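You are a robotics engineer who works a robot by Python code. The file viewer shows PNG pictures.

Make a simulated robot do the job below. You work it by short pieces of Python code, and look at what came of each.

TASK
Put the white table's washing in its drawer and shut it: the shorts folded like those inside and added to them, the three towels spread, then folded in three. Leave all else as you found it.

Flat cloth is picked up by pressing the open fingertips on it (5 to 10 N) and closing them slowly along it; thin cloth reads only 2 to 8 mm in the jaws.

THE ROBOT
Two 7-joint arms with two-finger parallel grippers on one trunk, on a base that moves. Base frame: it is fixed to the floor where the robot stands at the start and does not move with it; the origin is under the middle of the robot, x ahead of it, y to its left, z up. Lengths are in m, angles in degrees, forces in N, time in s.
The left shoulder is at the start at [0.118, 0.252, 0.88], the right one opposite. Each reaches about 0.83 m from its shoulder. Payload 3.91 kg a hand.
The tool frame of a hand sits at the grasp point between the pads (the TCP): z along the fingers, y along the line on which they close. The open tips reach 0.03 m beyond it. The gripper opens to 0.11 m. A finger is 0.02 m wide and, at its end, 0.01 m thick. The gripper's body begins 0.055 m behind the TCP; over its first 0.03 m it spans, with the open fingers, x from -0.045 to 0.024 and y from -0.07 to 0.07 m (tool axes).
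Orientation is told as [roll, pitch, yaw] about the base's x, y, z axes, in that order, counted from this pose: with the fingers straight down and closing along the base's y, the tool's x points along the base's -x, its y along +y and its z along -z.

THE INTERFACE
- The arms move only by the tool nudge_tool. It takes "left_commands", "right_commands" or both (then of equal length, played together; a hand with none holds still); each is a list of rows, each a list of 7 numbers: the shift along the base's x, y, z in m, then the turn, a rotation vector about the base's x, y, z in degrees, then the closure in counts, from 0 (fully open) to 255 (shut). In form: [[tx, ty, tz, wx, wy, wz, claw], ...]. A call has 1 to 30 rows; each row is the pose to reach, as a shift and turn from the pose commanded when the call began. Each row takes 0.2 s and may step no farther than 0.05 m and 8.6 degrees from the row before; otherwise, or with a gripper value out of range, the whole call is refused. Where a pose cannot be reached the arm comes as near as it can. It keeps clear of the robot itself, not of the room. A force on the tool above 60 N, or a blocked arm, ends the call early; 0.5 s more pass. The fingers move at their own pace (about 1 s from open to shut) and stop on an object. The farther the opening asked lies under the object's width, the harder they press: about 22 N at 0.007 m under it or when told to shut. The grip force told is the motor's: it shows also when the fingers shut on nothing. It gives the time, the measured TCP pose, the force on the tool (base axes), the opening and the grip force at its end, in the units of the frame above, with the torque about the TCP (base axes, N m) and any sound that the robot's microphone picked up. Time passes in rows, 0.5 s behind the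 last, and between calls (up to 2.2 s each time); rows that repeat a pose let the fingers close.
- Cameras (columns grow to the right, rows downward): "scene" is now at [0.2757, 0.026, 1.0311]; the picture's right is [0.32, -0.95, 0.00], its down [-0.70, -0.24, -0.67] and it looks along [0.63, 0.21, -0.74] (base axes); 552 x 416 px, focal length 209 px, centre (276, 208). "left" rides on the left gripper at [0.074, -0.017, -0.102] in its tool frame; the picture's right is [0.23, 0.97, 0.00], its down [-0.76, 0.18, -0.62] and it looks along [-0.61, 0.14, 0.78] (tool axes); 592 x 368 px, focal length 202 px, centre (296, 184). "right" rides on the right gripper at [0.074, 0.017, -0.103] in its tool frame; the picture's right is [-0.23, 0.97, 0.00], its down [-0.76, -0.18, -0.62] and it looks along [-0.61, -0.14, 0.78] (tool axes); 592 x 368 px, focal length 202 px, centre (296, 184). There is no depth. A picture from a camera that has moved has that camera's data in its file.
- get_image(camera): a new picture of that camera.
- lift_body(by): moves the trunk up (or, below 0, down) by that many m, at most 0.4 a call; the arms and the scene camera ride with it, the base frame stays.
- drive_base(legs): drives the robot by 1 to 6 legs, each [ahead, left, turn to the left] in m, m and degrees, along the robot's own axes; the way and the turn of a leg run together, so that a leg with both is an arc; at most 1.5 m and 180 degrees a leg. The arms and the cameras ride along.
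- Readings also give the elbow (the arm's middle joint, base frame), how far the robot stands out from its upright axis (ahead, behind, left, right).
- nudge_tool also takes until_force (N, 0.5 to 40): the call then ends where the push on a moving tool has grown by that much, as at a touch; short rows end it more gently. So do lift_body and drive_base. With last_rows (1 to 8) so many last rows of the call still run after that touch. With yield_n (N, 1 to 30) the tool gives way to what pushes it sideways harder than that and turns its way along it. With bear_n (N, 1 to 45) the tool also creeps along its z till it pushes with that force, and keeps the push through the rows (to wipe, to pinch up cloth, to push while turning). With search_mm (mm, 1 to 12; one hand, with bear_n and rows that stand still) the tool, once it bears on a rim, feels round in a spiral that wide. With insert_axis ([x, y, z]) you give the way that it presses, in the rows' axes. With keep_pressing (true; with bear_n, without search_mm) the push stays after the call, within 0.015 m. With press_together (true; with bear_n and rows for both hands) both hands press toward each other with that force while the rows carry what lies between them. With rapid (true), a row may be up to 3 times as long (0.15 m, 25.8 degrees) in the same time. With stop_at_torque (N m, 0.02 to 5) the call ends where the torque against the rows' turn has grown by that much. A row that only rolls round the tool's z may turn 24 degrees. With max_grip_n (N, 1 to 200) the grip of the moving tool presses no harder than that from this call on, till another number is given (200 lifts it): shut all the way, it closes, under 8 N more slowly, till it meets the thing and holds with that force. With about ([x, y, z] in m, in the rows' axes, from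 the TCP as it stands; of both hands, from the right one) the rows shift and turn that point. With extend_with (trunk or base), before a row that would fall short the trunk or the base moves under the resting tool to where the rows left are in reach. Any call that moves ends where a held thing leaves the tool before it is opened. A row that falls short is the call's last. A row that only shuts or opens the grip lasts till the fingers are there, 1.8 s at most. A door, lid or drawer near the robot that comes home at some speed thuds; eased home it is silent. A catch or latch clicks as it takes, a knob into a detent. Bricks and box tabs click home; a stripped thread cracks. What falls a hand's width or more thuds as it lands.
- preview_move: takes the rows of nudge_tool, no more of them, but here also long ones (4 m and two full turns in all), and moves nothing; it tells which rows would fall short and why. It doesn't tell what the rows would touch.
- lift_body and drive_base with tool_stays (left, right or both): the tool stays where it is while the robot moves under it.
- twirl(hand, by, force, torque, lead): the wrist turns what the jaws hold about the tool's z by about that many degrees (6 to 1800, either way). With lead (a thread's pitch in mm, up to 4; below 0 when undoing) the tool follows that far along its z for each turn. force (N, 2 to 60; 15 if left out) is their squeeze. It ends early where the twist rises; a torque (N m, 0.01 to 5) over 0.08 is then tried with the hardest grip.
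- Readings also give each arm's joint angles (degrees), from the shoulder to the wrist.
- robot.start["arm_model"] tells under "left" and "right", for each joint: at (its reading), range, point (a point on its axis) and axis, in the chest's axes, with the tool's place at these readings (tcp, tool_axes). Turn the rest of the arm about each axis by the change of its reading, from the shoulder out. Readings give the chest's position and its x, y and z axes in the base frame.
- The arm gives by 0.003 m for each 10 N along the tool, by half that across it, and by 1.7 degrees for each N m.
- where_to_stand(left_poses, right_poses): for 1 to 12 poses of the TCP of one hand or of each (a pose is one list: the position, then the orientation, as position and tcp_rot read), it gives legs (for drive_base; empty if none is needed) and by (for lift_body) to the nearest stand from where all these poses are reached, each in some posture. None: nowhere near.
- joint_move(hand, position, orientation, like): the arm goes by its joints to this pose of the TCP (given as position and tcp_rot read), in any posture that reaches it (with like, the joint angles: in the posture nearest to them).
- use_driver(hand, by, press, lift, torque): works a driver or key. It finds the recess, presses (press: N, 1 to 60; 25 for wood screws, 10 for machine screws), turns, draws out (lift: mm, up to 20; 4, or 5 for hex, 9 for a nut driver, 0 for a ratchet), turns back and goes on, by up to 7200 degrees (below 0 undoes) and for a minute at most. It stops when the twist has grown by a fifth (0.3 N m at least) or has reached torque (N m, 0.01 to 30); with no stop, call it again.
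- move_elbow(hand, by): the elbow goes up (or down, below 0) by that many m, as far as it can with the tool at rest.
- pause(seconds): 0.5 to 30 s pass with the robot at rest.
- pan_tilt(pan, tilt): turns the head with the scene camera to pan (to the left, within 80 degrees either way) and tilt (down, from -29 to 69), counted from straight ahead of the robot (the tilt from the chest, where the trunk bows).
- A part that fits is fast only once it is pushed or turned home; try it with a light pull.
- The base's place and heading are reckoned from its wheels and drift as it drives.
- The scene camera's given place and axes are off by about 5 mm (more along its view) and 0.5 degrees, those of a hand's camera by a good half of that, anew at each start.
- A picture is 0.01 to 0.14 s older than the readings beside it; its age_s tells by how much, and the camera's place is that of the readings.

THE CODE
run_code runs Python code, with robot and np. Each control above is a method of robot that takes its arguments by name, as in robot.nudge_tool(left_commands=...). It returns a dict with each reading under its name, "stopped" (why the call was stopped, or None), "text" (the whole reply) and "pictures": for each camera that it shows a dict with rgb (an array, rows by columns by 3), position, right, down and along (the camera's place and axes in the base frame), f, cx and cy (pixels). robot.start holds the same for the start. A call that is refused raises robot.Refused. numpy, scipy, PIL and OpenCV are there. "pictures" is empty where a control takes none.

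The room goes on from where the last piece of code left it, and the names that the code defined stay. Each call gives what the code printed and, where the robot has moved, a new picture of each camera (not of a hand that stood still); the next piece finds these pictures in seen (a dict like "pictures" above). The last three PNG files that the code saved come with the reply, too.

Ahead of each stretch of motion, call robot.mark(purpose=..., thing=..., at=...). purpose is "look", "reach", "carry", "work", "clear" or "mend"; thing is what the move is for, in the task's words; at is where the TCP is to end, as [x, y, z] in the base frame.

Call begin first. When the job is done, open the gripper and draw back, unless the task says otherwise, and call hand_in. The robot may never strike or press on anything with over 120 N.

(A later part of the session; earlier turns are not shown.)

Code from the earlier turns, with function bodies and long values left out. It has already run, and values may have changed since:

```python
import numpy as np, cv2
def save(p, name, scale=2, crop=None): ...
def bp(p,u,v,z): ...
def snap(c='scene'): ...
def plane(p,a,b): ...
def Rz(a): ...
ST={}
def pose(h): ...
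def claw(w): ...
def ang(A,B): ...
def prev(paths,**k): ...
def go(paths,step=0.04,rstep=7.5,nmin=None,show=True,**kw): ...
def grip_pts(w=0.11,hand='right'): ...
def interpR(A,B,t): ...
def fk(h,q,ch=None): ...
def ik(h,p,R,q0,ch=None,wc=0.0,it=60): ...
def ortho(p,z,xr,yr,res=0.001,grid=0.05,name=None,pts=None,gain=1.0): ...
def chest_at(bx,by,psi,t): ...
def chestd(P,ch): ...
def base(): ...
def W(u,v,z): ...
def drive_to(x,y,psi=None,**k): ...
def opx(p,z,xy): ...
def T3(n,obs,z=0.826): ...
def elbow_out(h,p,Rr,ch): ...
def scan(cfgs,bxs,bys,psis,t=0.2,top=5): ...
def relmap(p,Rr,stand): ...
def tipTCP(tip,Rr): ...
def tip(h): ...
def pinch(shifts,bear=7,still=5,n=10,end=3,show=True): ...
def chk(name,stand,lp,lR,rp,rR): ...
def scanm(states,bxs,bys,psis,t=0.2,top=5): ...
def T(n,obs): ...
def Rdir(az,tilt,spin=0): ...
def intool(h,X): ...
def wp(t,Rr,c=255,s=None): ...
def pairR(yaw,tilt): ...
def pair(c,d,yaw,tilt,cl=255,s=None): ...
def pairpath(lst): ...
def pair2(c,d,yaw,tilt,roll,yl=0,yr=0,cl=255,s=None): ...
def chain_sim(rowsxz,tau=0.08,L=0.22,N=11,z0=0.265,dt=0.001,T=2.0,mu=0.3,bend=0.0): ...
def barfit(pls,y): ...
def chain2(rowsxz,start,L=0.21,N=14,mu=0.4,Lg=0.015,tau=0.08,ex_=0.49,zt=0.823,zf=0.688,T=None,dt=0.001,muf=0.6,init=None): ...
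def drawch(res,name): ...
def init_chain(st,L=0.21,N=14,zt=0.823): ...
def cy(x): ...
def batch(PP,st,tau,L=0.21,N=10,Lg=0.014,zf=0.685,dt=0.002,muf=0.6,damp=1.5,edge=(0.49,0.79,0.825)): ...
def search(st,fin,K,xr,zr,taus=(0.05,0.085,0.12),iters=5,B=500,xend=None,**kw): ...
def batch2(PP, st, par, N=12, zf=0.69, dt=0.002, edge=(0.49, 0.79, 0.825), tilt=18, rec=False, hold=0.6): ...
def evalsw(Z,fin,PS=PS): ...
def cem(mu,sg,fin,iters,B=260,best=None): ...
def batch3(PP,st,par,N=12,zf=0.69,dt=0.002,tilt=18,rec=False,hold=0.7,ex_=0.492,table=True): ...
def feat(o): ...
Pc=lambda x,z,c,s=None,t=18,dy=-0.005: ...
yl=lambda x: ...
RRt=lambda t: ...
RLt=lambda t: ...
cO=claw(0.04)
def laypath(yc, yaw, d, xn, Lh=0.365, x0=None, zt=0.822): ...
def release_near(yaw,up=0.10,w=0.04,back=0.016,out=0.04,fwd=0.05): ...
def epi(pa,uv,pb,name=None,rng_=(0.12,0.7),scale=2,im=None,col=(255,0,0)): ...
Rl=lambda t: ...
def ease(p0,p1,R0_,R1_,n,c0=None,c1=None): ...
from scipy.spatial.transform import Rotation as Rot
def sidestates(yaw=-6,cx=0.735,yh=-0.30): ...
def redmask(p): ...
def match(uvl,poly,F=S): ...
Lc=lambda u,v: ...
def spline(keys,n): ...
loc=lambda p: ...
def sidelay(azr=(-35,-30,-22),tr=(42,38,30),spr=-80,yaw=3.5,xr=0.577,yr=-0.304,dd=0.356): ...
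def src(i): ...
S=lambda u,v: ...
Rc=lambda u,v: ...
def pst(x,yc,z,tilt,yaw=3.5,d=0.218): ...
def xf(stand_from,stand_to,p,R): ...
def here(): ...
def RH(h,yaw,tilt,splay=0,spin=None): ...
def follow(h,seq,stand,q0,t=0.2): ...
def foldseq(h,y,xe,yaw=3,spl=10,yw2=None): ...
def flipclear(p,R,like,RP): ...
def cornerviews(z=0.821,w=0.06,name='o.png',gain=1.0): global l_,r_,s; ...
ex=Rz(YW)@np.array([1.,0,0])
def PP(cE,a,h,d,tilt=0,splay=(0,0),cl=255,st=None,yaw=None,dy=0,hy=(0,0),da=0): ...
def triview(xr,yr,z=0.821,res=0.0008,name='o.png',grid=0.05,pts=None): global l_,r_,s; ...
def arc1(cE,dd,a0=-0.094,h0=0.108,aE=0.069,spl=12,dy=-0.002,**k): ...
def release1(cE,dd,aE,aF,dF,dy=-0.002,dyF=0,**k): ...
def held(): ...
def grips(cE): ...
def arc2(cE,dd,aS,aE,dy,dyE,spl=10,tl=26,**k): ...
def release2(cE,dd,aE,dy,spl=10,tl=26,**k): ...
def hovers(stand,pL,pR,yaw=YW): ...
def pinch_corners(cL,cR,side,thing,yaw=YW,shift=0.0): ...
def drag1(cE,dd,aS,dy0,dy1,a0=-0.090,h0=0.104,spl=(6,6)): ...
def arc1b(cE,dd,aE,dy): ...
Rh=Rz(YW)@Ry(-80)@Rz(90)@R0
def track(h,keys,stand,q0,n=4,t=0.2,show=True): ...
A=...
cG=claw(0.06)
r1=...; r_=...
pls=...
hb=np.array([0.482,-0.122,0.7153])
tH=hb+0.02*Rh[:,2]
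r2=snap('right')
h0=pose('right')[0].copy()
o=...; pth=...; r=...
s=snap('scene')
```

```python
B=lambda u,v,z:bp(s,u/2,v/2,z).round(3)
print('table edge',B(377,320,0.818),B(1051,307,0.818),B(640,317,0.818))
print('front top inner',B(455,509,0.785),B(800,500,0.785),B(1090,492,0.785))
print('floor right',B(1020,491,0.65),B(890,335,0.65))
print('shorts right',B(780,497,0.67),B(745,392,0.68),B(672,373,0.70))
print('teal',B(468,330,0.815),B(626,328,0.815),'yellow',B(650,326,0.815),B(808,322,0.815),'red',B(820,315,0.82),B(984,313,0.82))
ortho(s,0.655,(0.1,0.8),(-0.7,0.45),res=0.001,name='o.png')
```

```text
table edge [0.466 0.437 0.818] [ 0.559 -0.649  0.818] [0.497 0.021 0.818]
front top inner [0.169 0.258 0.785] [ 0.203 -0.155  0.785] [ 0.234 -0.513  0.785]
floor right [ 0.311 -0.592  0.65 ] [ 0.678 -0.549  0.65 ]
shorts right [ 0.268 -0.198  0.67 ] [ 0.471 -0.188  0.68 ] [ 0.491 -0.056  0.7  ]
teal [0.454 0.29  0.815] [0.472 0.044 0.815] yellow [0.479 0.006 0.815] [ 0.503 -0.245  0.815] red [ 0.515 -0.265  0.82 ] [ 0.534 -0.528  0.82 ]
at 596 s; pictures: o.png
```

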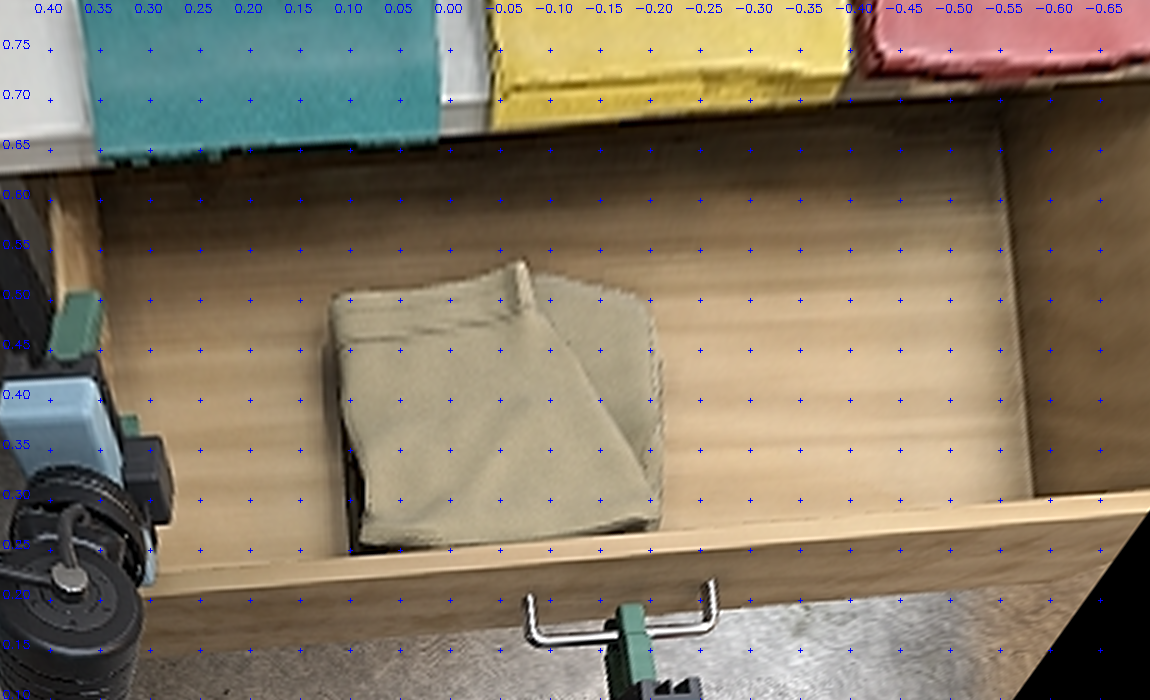

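```python
YW=4.6;ex=Rz(YW)@np.array([1.,0,0]);ey=Rz(YW)@np.array([0,1.,0])
stP=(-0.10,0.125,4.6)
t0=tip('right');R0_=pose('right')[1]
tL,RLx=xf(here(),stP,[0.405,0.25,0.868],RH('left',YW,74));tR,RRx=xf(here(),stP,[0.42,0.075,0.868],RH('right',YW,74));print(tL,tR)
c4=claw(0.04)
pr=[wp(t0,R0_,claw(0.025)),wp(t0,R0_,c4),wp(t0-0.015*ex,R0_,c4,0.015),wp(t0-0.04*ex,R0_,c4,0.025)]
K=spline([(0,t0-0.04*ex,R0_),(0.25,t0-0.04*ex+[0,-0.05,0.065],RH('right',8,82)),(0.45,[0.175,-0.205,0.83],RH('right',8,80)),(0.68,[0.26,-0.13,0.872],RH('right',6,76)),(1,tR,RRx)],18)
pr+=[wp(p,R,c4+(cG-c4)*(i+1)/18,0.05) for i,(p,R) in enumerate(K)]
pl=[wp(tip('left'),pose('left')[1],cG)]*14+ease(tip('left'),tL,pose('left')[1],RLx,8,cG,cG)
pth={'left':pl,'right':pr};o=prev(pth)
# clearance of the gripper from the drawer front
def infront(P):
    c=np.array([0.203,-0.155,0]);b=(P-c)@ex;return np.hypot(np.maximum(np.maximum(b,-0.02-b),0),np.maximum(np.maximum(P[:,2]-0.785,0.63-P[:,2]),0)).min()
G=grip_pts(0.06,'right');print([round(infront(w[0]+G@w[1].T),3) for w in pr[3:]])
q=track('right',[(w[0]+0.03*w[1][:,2],w[1]) for w in pr[3::3]],here(),ST['right_joint angles'],n=2)
```

```text
[0.25680593 0.23621072 0.868     ] [0.26783179 0.06091546 0.868     ]
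rows 22
every row is in reach
[np.float64(0.054), np.float64(0.055), np.float64(0.056), np.float64(0.057), np.float64(0.06), np.float64(0.064), np.float64(0.064), np.float64(0.046), np.float64(0.024), np.float64(0.017), np.float64(0.034), np.float64(0.045), np.float64(0.044), np.float64(0.043), np.float64(0.042), np.float64(0.041), np.float64(0.041), np.float64(0.04), np.float64(0.039)]
    [ 0.122 -0.18   0.751] [  72   74 -122  132  -71  -85   35] e0.0000 m12 el [-0.08 -0.43  0.98]
    [ 0.126 -0.201  0.795] [  74   86 -119  138  -74  -74   37] e0.0000 m6 el [-0.12 -0.45  1.04]
    [ 0.194 -0.199  0.841] [  83   90 -108  142  -54  -60   30] e0.0000 m2 el [-0.13 -0.46  1.06]
    [ 0.261 -0.12   0.872] [ 92  72 -98 142 -25 -70  10] e0.0000 m2 el [-0.03 -0.43  1.02]
    [ 0.267 -0.023  0.871] [ 92  50 -96 139 -19 -90   3] e0.0000 m5 el [ 0.06 -0.35  0.96]
    [0.268 0.061 0.868] [  90   31  -93  131  -17 -100   -1] e0.0000 m13 el [ 0.1  -0.26  0.93]
at 596 s; pictures: scene
```

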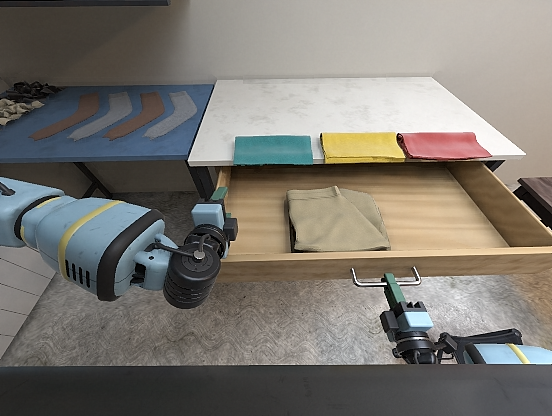

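```python
pr=pr[:4]
K=spline([(0,t0-0.04*ex,R0_),(0.25,t0-0.04*ex+[0,-0.06,0.072],RH('right',8,82)),(0.45,[0.18,-0.225,0.845],RH('right',8,82)),(0.66,[0.27,-0.14,0.875],RH('right',6,77)),(1,tR,RRx)],18)
pr+=[wp(p,R,c4+(cG-c4)*(i+1)/18,0.05) for i,(p,R) in enumerate(K)]
pth={'left':pl,'right':pr};o=prev(pth);print(min(infront(w[0]+G@w[1].T) for w in pr[3:]))
if 'every row is in reach' in o['text']:
    robot.mark(purpose='clear',thing='drawer handle',at=pr[-1][0].tolist())
    r=go(pth)
    if not r['stopped']:
        robot.mark(purpose='reach',thing='folded teal towel',at=[0.455,0.25,0.832])
        r=drive_to(*stP)
        s=snap('scene');l_=snap('left');r_=snap('right');save(l_,'l.png',4,(170,0,430,230));save(r_,'r.png',4,(170,0,430,230));save(s,'s.png',5,(170,140,400,260))
```

```text
rows 23
every row is in reach
0.026252633339306827
  l [0.2282, 0.2351, 0.8769] [74.0, 0.0, -86.6] F [-0.8, 0.2, 0.2] w 0.0589 g 0.1 q [115.3, 24.1, -118.1, 130.7, -1.6, -104.7, 25.1] el [0.1119, 0.504, 1.0409]
  r [0.2292, 0.0644, 0.8703] [-72.8, -0.1, 93.8] F [0.8, -0.5, -0.6] w 0.0605 g 0.1 q [92.9, 29.3, -97.3, 131.0, -14.5, -102.1, 3.3] el [0.1102, -0.2501, 0.9389]
  > left joints allow a turn about the tool's z of: [240.0, -240.0]
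  > right joints allow a turn about the tool's z of: [240.0, -240.0]
  > robot x, y, heading: [-0.251, 0.1226, 3.3]
  > stops so far: 3
  l [0.3771, 0.2502, 0.8764] [74.2, 0.0, -85.1] F [-0.8, 0.2, 0.3] w 0.0589 g 0.2 q [115.2, 24.0, -118.2, 130.5, -1.9, -104.9, 25.2] el [0.2539, 0.516, 1.04]
  r [0.3826, 0.0798, 0.8701] [-72.7, -0.1, 95.2] F [0.7, -0.1, -0.8] w 0.0605 g 0.1 q [92.9, 29.3, -97.4, 131.0, -14.6, -102.1, 3.3] el [0.2709, -0.2371, 0.939]
  > robot x, y, heading: [-0.0994, 0.1238, 4.5]
  > stops so far: 3
at 604 s; pictures: scene, right, left, l.png, r.png, s.png
```

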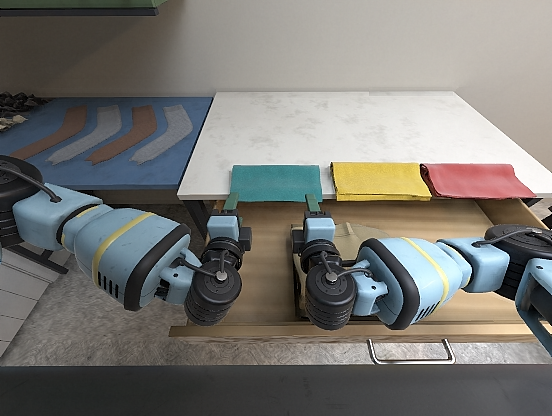

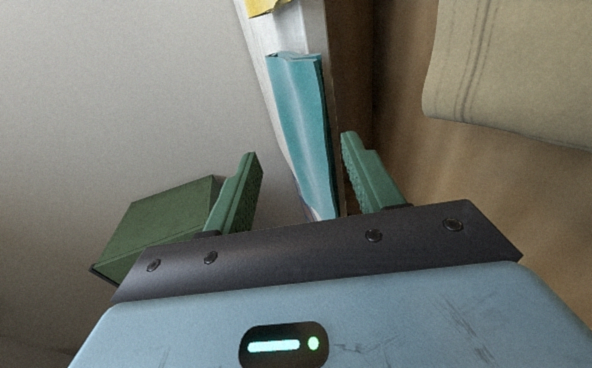

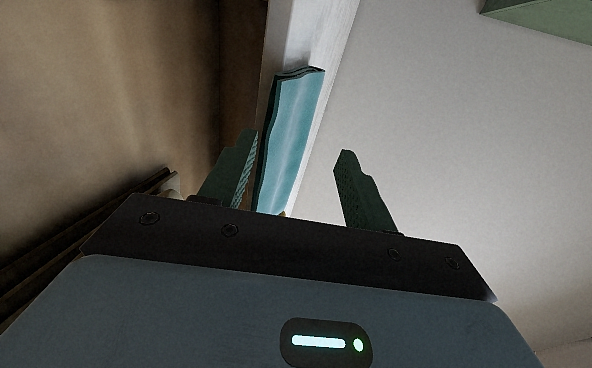

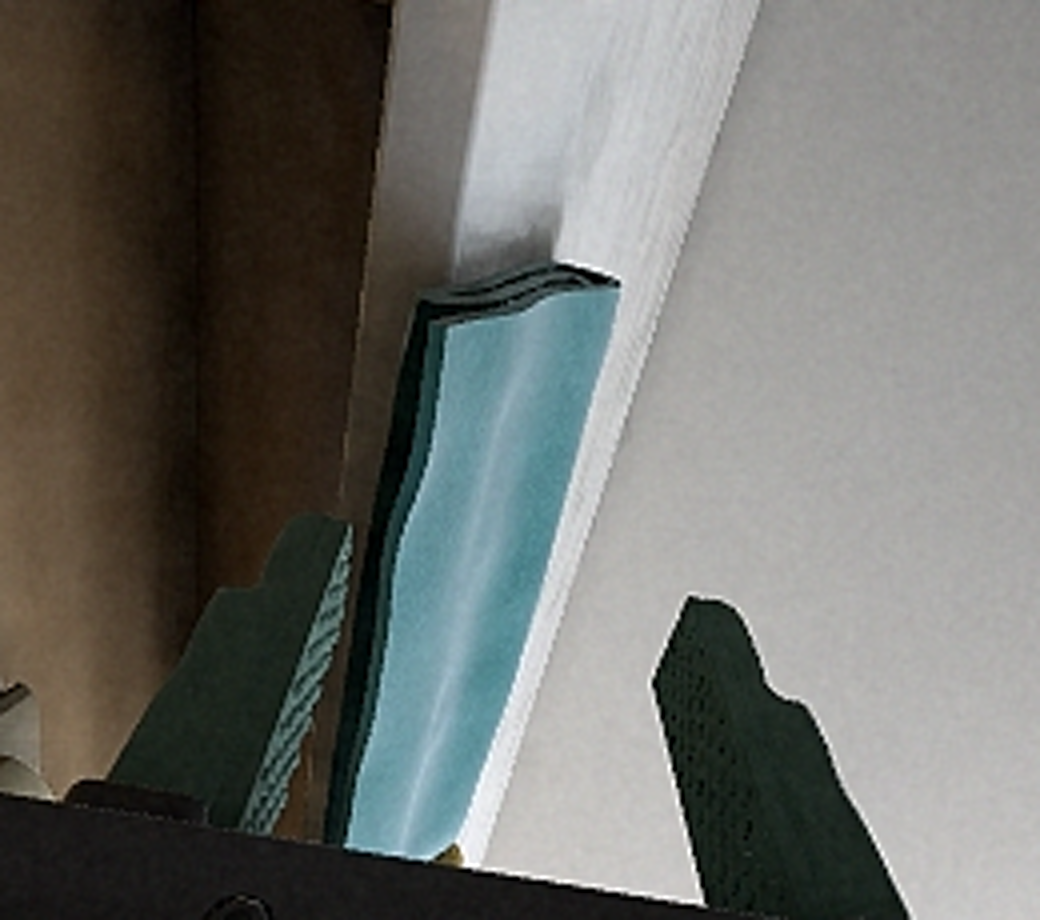

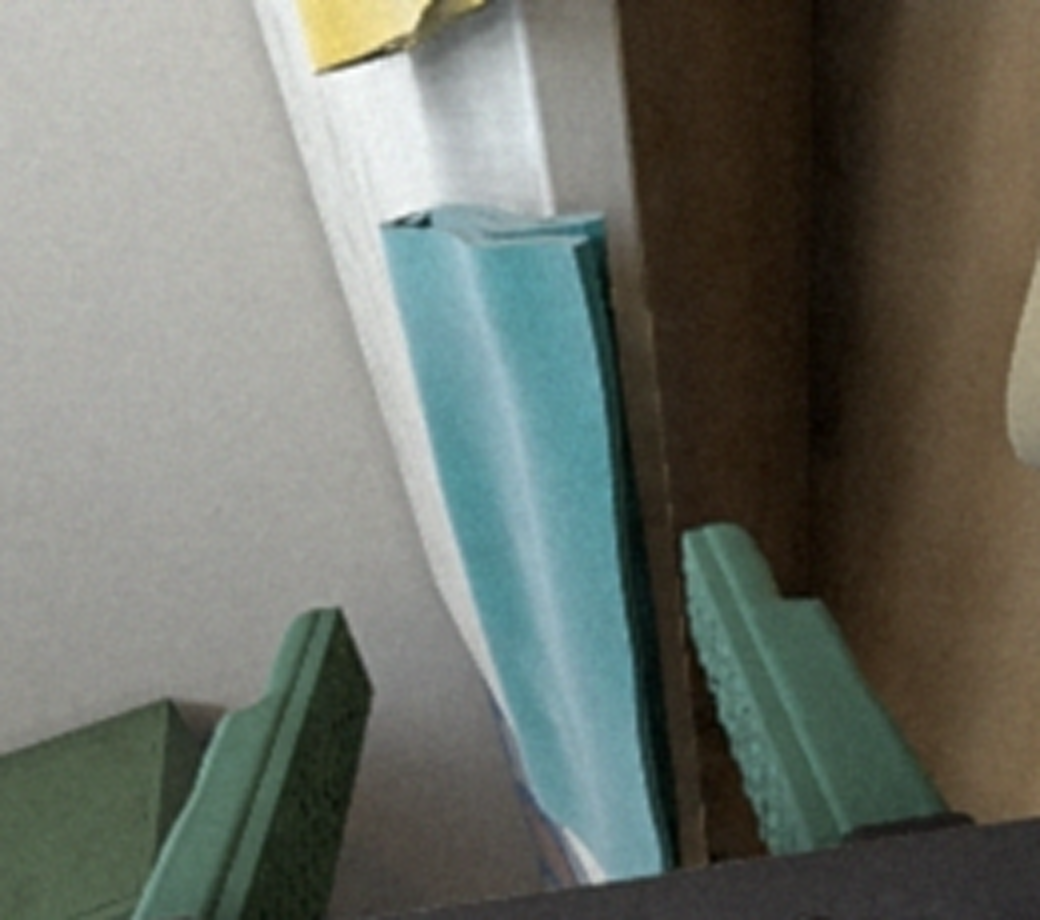

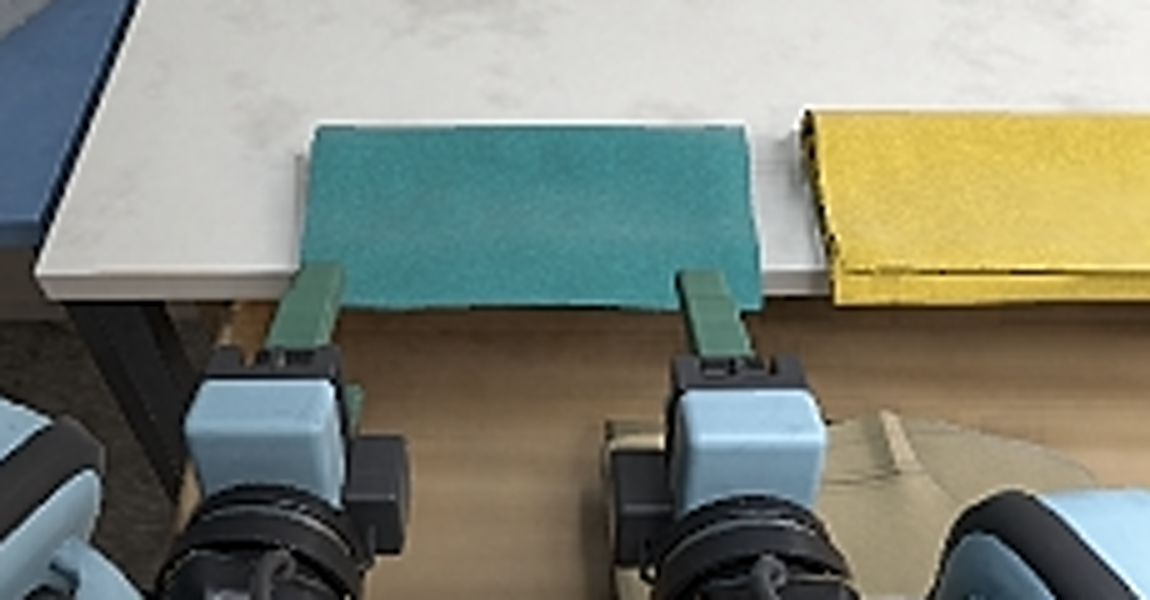

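```python
Lc=lambda u,v:(l_,170+u/4,v/4);Rc=lambda u,v:(r_,170+u/4,v/4);S=lambda u,v:(s,170+u/5,140+v/5)
PL=lambda F,a,b:plane(F(*a)[0],F(*a)[1:],F(*b)[1:])
pS=PL(S,(60,273),(800,269));pSb=PL(S,(60,298),(800,294))
print('top edge L',barfit([PL(Lc,(492,10),(453,265)),pS],0.3),'R',barfit([PL(Rc,(523,10),(552,205)),pS],0.03))
print('low edge L',barfit([PL(Lc,(392,10),(343,480)),pSb],0.3),'R',barfit([PL(Rc,(617,10),(672,530)),pSb],0.03))
for F,pts in((Lc,[(492,10),(453,265)]),(Rc,[(523,10),(552,205)])): print([bp(*F(*q),0.819).round(4) for q in pts])
print('scene',bp(*S(60,273),0.819).round(4),bp(*S(800,269),0.819).round(4))
T('R crease corner',[Rc(603,218),S(762,310)]);T('R top corner',[Rc(577,240),S(760,303)])
T('L crease corner',[Lc(420,302),S(296,308)])
```

```text
top edge L (array([0.4694, 0.8259]), array([-0.,  0.])) R (array([0.5111, 0.8062]), array([-0.,  0.]))
low edge L (array([0.4695, 0.805 ]), array([-0., -0.])) R (array([0.5119, 0.7835]), array([ 0., -0.]))
[array([0.4851, 0.3462, 0.819 ]), array([0.4921, 0.2978, 0.819 ])]
[array([0.4746, 0.0032, 0.819 ]), array([0.4737, 0.034 , 0.819 ])]
scene [0.4644 0.4256 0.819 ] [0.5002 0.0237 0.819 ]
R crease corner [0.4826 0.0419 0.804 ] [[0.7, 0.7], [0.3, -0.2]]
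R top corner [0.4814 0.0443 0.8111] [[0.7, 0.8], [0.3, -0.2]]
L crease corner [0.4458 0.2914 0.8265] [[-1.7, 1.7], [-0.6, -0.4]]
at 604 s; pictures: none, as the robot has not moved
```

```python
RLg,RRg=RH('left',YW,76),RH('right',YW,76)
eL=np.array([0.481,0.256,0.823]);eR=np.array([0.4975,0.08,0.817])
pth={'left':[wp(eL-0.055*ex+[0,0,0.008],RLg,cG,0.02),wp(eL-0.035*ex,RLg,cG,0.015),wp(eL-0.011*ex,RLg,cG,0.012)],'right':[wp(eR-0.055*ex+[0,0,0.008],RRg,cG,0.02),wp(eR-0.035*ex,RRg,cG,0.015),wp(eR-0.011*ex,RRg,cG,0.012)]}
o=prev(pth)
if 'every row is in reach' in o['text']:
    r=go(pth)
l1,r1=l_,r_
s=snap('scene');l_=snap('left');r_=snap('right');save(l_,'l.png',4,(170,0,430,230));save(r_,'r.png',4,(170,0,430,230));save(s,'s.png',5,(170,140,400,260))
```

```text
rows 7
every row is in reach
  l [0.4409, 0.2528, 0.8307] [76.0, 0.1, -85.3] F [-0.9, 0.0, 0.2] w 0.0589 g 0.0 q [112.4, 22.7, -120.5, 115.0, -6.4, -92.6, 27.7] el [0.255, 0.5089, 1.0229]
  r [0.4579, 0.077, 0.824] [-76.0, -0.2, 94.6] F [0.5, -0.2, -0.8] w 0.0605 g 0.0 q [92.5, 29.7, -98.7, 114.3, -18.6, -87.0, 9.2] el [0.269, -0.24, 0.9361]
  > left joints allow a turn about the tool's z of: [230.0, -230.0]
  > right joints allow a turn about the tool's z of: [230.0, -230.0]
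  > robot x, y, heading: [-0.099, 0.1238, 4.5]
  > stops so far: 3
at 606 s; pictures: scene, right, left, l.png, r.png, s.png
```

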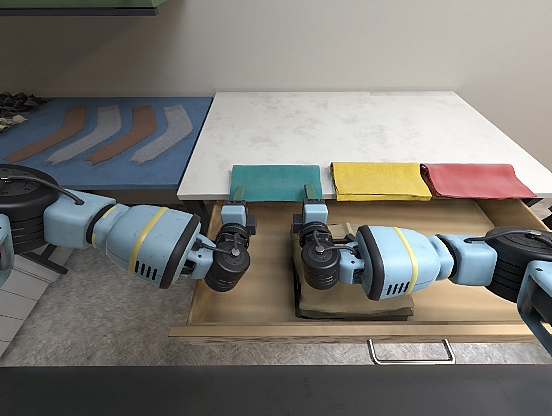

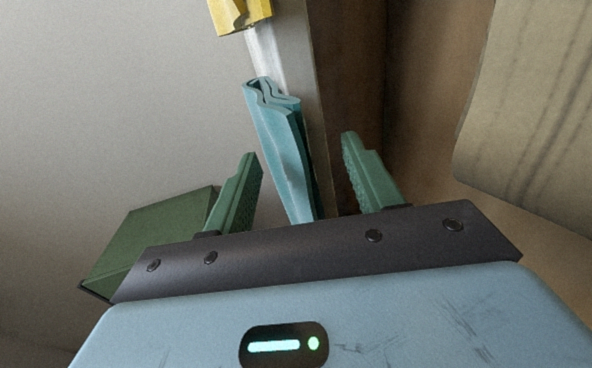

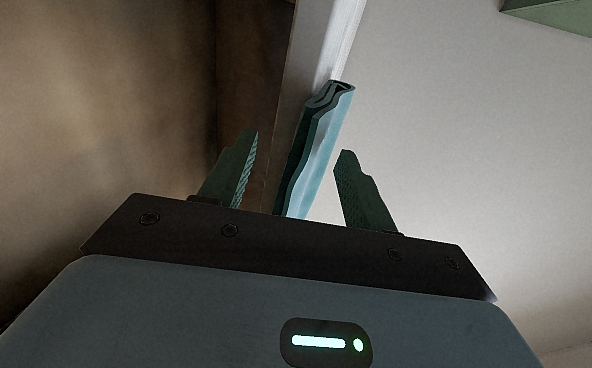

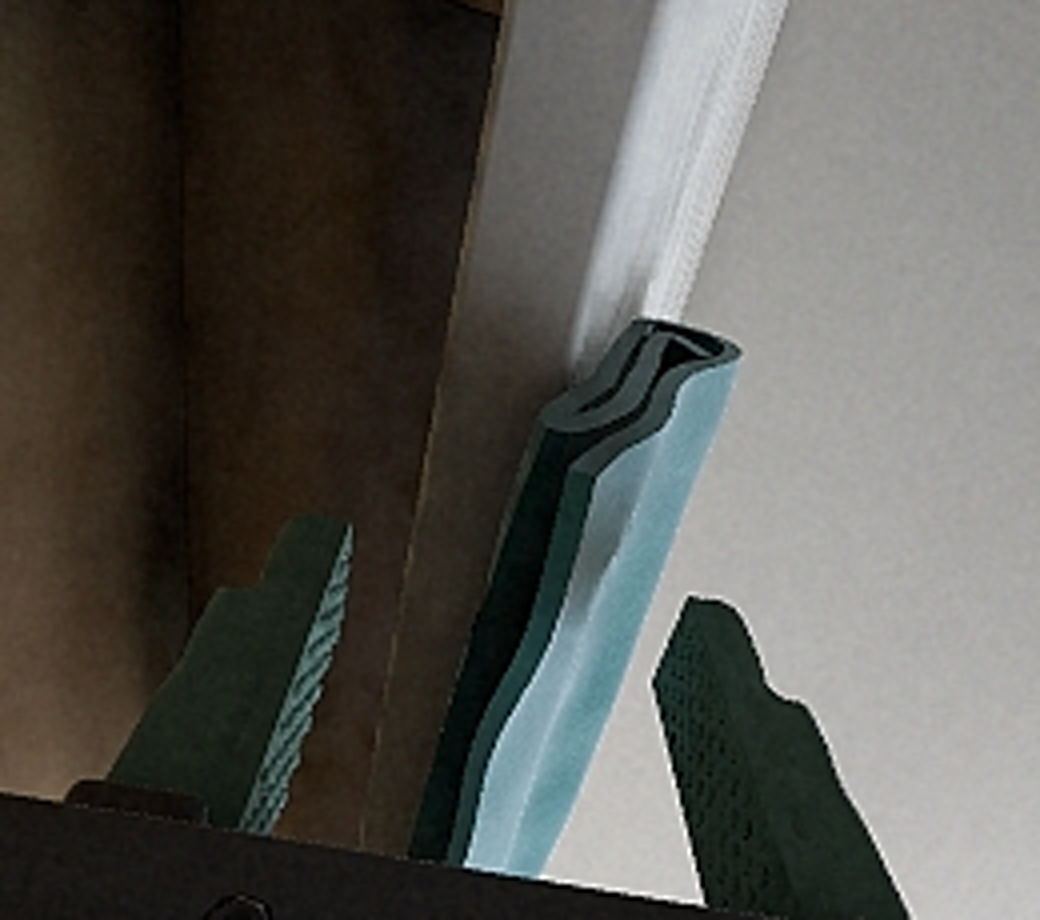

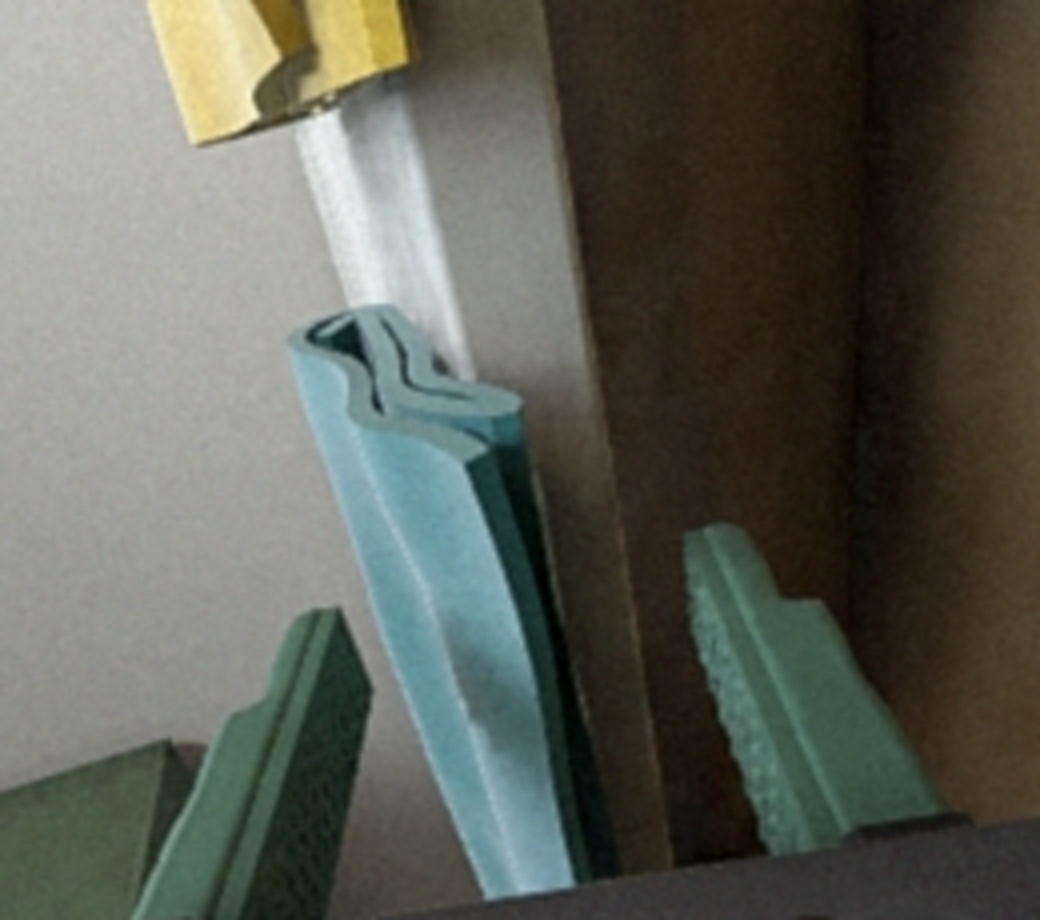

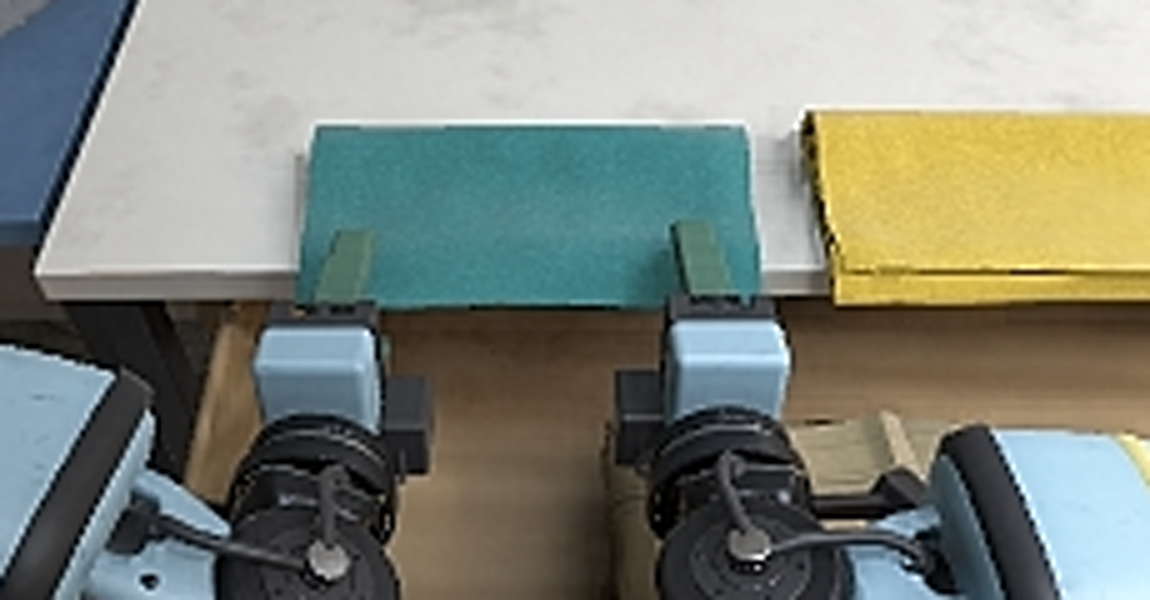

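```python
L1=lambda u,v:(l1,170+u/4,v/4);R1=lambda u,v:(r1,170+u/4,v/4)
for nm,h,o_ in[('L crease','left',[L1(422,305),Lc(548,420)]),('L top','left',[L1(438,323),Lc(583,472)]),('L far','left',[L1(620,285),Lc(738,355)]),
             ('R crease','right',[R1(603,218),Rc(520,405)]),('R top','right',[R1(580,238),Rc(478,455)]),('R far','right',[R1(383,226),Rc(290,342)])]:
    X=T(nm,o_);print('    tool',intool(h,X))
tE_L=barfit([PL(L1,(492,10),(453,265)),PL(Lc,(655,10),(570,365))],0.3);tE_R=barfit([PL(R1,(523,10),(552,205)),PL(Rc,(408,100),(472,365))],0.03);print(tE_L,tE_R)
print(barfit([PL(L1,(392,10),(343,480)),PL(Lc,(502,10),(400,600))],0.3),barfit([PL(R1,(617,10),(672,530)),PL(Rc,(545,10),(640,680))],0.03))
print(barfit([pS,PL(Lc,(655,10),(570,365))],0.3),barfit([pS,PL(Rc,(408,100),(472,365))],0.03));print(tip('left'),tip('right'))
```

```text
L crease [0.464  0.2905 0.8222] [[0.1, -0.2], [-0.2, 0.2]]
    tool [ 0.0357 -0.002   0.0274]
L top [0.4477 0.2894 0.8313] [[-0.5, 0.7], [0.8, -1.0]]
    tool [0.0359 0.0029 0.0094]
L far [0.5618 0.3005 0.8528] [[-0.4, 0.8], [0.5, -1.0]]
    tool [0.0376 0.0515 0.1154]
R crease [0.4753 0.0391 0.8079] [[-0.5, -0.4], [0.7, 0.6]]
    tool [0.0392 0.0121 0.0178]
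R top [0.4648 0.0393 0.8172] [[-0.1, -0.1], [0.1, 0.1]]
    tool [0.0382 0.0056 0.0054]
R far [0.5714 0.0452 0.8392] [[-0.1, -0.2], [0.1, 0.2]]
    tool [ 0.0407 -0.0416  0.1036]
(array([0.4863, 0.8207]), array([ 0., -0.])) (array([0.5007, 0.8097]), array([-0., -0.]))
(array([0.4901, 0.7966]), array([-0., -0.])) (array([0.498 , 0.7896]), array([0., 0.]))
(array([0.4726, 0.8223]), array([0., 0.])) (array([0.509 , 0.8085]), array([ 0., -0.]))
[0.46990995 0.25519776 0.82344235] [0.48691308 0.07935975 0.81674239]
at 606 s; pictures: none, as the robot has not moved
```

```python
gL=np.array([0.483,0.256,0.828]);gR=np.array([0.494,0.079,0.817])
robot.mark(purpose='reach',thing='folded teal towel',at=tipTCP(gL,RLg).tolist())
def closepath(gL,gR,RL,RR):
    return {h:[wp(g-[0,0,0.003],R,claw(0.05),0.008),wp(g-[0,0,0.001],R,claw(0.035)),wp(g,R,claw(0.022)),wp(g,R,claw(0.012)),wp(g,R,255)] for h,g,R in(('left',gL,RL),('right',gR,RR))}
r=go(closepath(gL,gR,RLg,RRg))
s=snap('scene');l_=snap('left');r_=snap('right');save(l_,'l.png',5,(210,40,400,220));save(r_,'r.png',5,(210,40,400,220))
```

```text
l [0.4543, 0.2536, 0.8352] [76.1, 0.1, -85.3] F [-0.3, -0.1, 1.6] w 0.0078 g 14.4 q [113.4, 22.5, -120.3, 113.0, -5.4, -90.3, 27.8] el [0.256, 0.508, 1.029]
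  r [0.4653, 0.077, 0.8267] [-76.5, 0.1, 94.6] F [1.9, -0.6, 4.5] w 0.0082 g 15.3 q [92.7, 29.5, -98.3, 113.1, -18.6, -86.0, 8.9] el [0.2699, -0.239, 0.9379]
  > left joints allow a turn about the tool's z of: [230.0, -230.0]
  > right joints allow a turn about the tool's z of: [230.0, -230.0]
  > robot x, y, heading: [-0.099, 0.1238, 4.5]
  > stops so far: 3
at 608 s; pictures: scene, right, left, l.png, r.png
```

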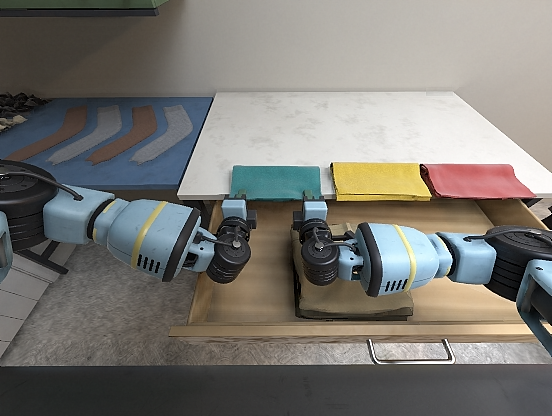

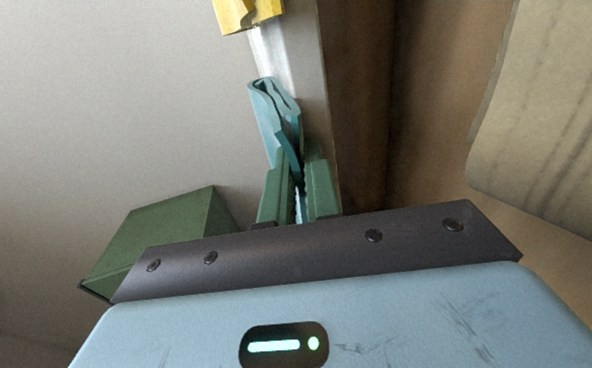

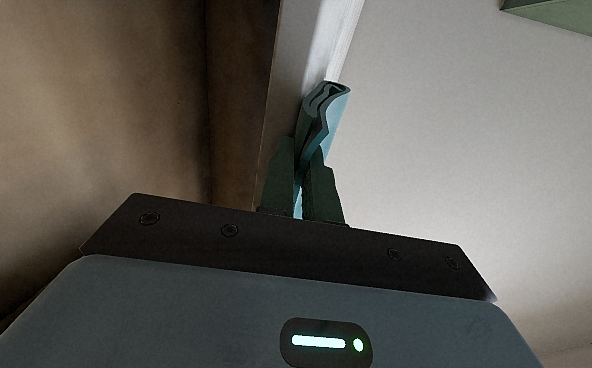

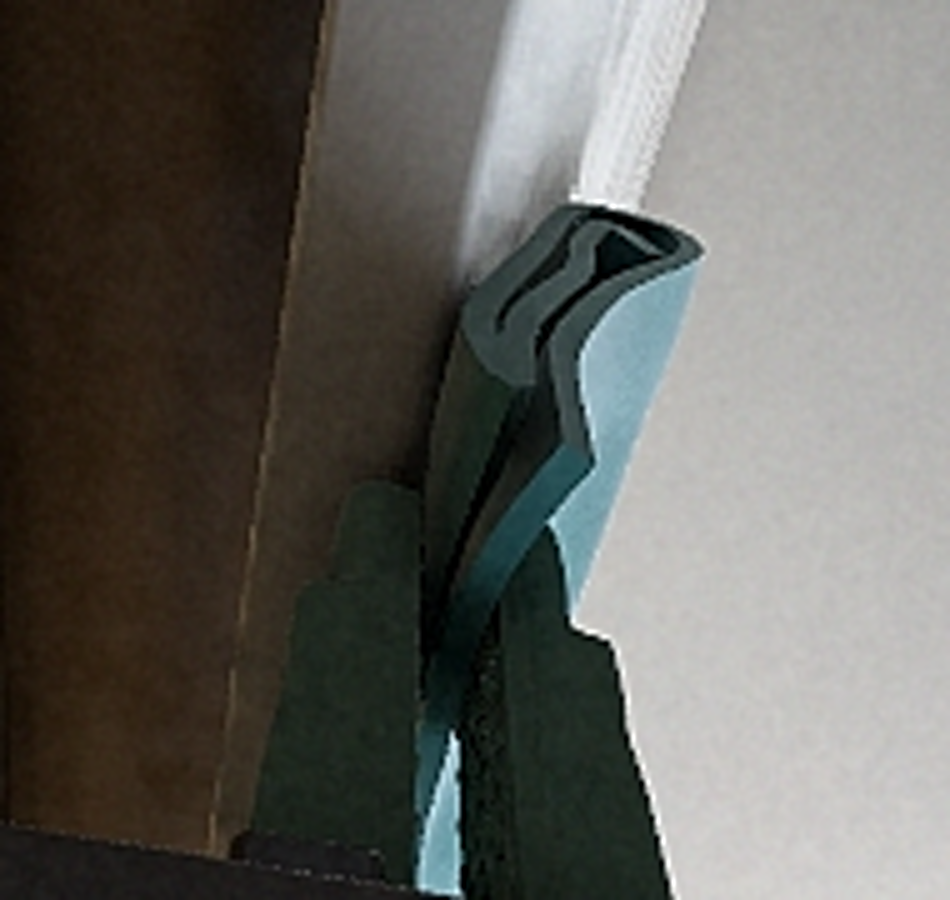

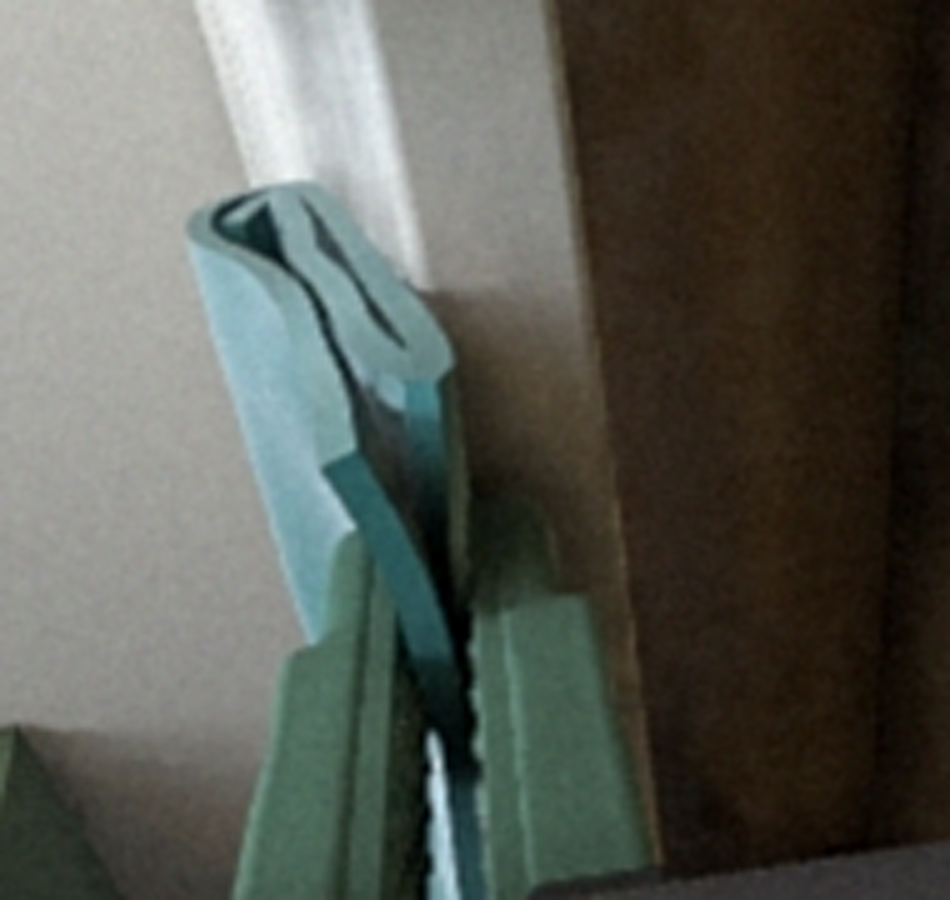

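```python
F0=np.array([0.22,-0.387,0.])   # inner face of the drawer front, on the centre line of the pile
def DP(b,z,dd,tilt,hy=(0,0),spl=(0,0),dy=0):
    c=F0+ex*b+ey*dy+[0,0,z]
    return (c+ey*dd/2,RH('left',YW+hy[0],tilt,spl[0])),(c-ey*dd/2,RH('right',YW+hy[1],tilt,spl[1]))
dd=float((tip('left')-tip('right'))@ey);print(dd,(tip('left')-tip('right'))@ex)
def mins(h,keys,stand,q0):
    ch=chest_at(*stand,0.2);q=np.array(q0,float);m=99;q2=99;cd=9;er=0
    for p,R in keys:
        q,e,mg=ik(h,tipTCP(p,R),R,q,ch,wc=0.15,it=45);m=min(m,mg);q2=min(q2,q[1]);er=max(er,e)
        pts=fk(h,q,ch)[2];cd=min(cd,chestd(np.array([pts[3]+(pts[5]-pts[3])*t for t in np.linspace(0,1,6)]),ch))
    return 'm%.0f q2 %.0f c%.2f e%.3f'%(m,q2,cd,er)
for stand in[(-0.09,-0.16,-20),(-0.09,-0.20,-15),(-0.09,-0.12,-25),(-0.07,-0.18,-20),(-0.12,-0.18,-18),(-0.09,-0.22,-8)]:
  for hy in(0,-15):
    sts=[DP(0.2,0.93,dd,55,(hy,0)),DP(0.245,0.765,dd,50,(hy,0)),DP(0.15,0.665,dd,20,(hy/2,0)),DP(0.15,0.86,dd,25,(hy/2,0))]
    print(stand,hy,'L',mins('left',[a for a,b in sts],stand,ST['left_joint angles']),'| R',mins('right',[b for a,b in sts],stand,ST['right_joint angles']))
```

```text
0.1769889661231165 0.0031488929010402827
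(-0.09, -0.16, -20) 0 L m15 q2 5 c0.15 e0.000 | R m21 q2 34 c0.22 e0.000
(-0.09, -0.16, -20) -15 L m17 q2 14 c0.14 e0.000 | R m21 q2 34 c0.22 e0.000
(-0.09, -0.2, -15) 0 L m16 q2 6 c0.14 e0.000 | R m15 q2 37 c0.19 e0.000
(-0.09, -0.2, -15) -15 L m16 q2 15 c0.13 e0.000 | R m15 q2 37 c0.19 e0.000
(-0.09, -0.12, -25) 0 L m15 q2 4 c0.16 e0.000 | R m28 q2 31 c0.24 e0.000
(-0.09, -0.12, -25) -15 L m16 q2 13 c0.15 e0.000 | R m28 q2 31 c0.24 e0.000
(-0.07, -0.18, -20) 0 L m15 q2 5 c0.13 e0.000 | R m16 q2 35 c0.20 e0.000
(-0.07, -0.18, -20) -15 L m13 q2 15 c0.12 e0.000 | R m16 q2 35 c0.20 e0.000
(-0.12, -0.18, -18) 0 L m16 q2 9 c0.16 e0.000 | R m25 q2 31 c0.23 e0.000
(-0.12, -0.18, -18) -15 L m19 q2 16 c0.16 e0.000 | R m25 q2 31 c0.23 e0.000
(-0.09, -0.22, -8) 0 L m16 q2 4 c0.13 e0.000 | R m9 q2 44 c0.18 e0.000
(-0.09, -0.22, -8) -15 L m18 q2 11 c0.13 e0.000 | R m9 q2 44 c0.18 e0.000
at 608 s; pictures: none, as the robot has not moved
```

```python
def liftpath(RL0,RR0):
    tl,tr=tip('left'),tip('right');zc=0.826;P={'left':[],'right':[]};da=(tl-tr)@ex
    for a,h,t,st in[(0.0,0.014,74,0.008),(0.008,0.05,68,0.014),(0.025,0.10,59,0.018),(0.012,0.132,53,0.018),(-0.03,0.135,50,0.018),(-0.07,0.125,50,0.016)]:
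        for hnd,t0,R0h,sg in(('left',tl,RL0,-1),('right',tr,RR0,1)):
            f=min(1,h/0.1);p=t0+ex*(a+sg*f*da/2);p[2]=t0[2]*(1-f)+zc*f+h
            P[hnd].append(wp(p,interpR(Rot.from_rotvec(ey*np.radians(76-t)).as_matrix()@R0h,RH(hnd,YW,t),f),255,st))
    return P
pth=liftpath(RLg,RRg);o=prev(pth)
print([round(ang(w[1],RH('left',YW,t)),1) for w,t in zip(pth['left'],(74,68,59,53,50,50))])
if 'every row is in reach' in o['text']:
    robot.mark(purpose='carry',thing='folded teal towel, into the drawer',at=tipTCP(*DP(0.15,0.665,dd,20)[0]).tolist())
    r=go(pth)
s=snap('scene');l_=snap('left');r_=snap('right');save(l_,'l.png',4,(130,0,400,220));save(r_,'r.png',4,(200,0,470,220))
```

```text
rows 20
every row is in reach
[np.float64(0.0), np.float64(0.0), np.float64(0.0), np.float64(0.0), np.float64(0.0), np.float64(0.0)]
  l [0.3889, 0.248, 0.9704] [50.1, -0.3, -85.3] F [-0.6, -0.1, 0.0] w 0.0078 g 14.1 q [133.7, 29.2, -101.2, 130.3, 46.3, -89.9, 14.6] el [0.2391, 0.54, 1.148]
  r [0.4023, 0.0718, 0.9689] [-49.6, 0.0, 94.4] F [0.7, -0.4, -0.7] w 0.0078 g 16.0 q [109.5, 30.1, -77.6, 130.9, 36.0, -104.7, -2.6] el [0.3021, -0.2392, 1.033]
  > left joints allow a turn about the tool's z of: [210.0, -190.0]
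  > right joints allow a turn about the tool's z of: [190.0, -210.0]
  > robot x, y, heading: [-0.099, 0.1238, 4.5]
  > stops so far: 3
at 613 s; pictures: scene, right, left, l.png, r.png
```

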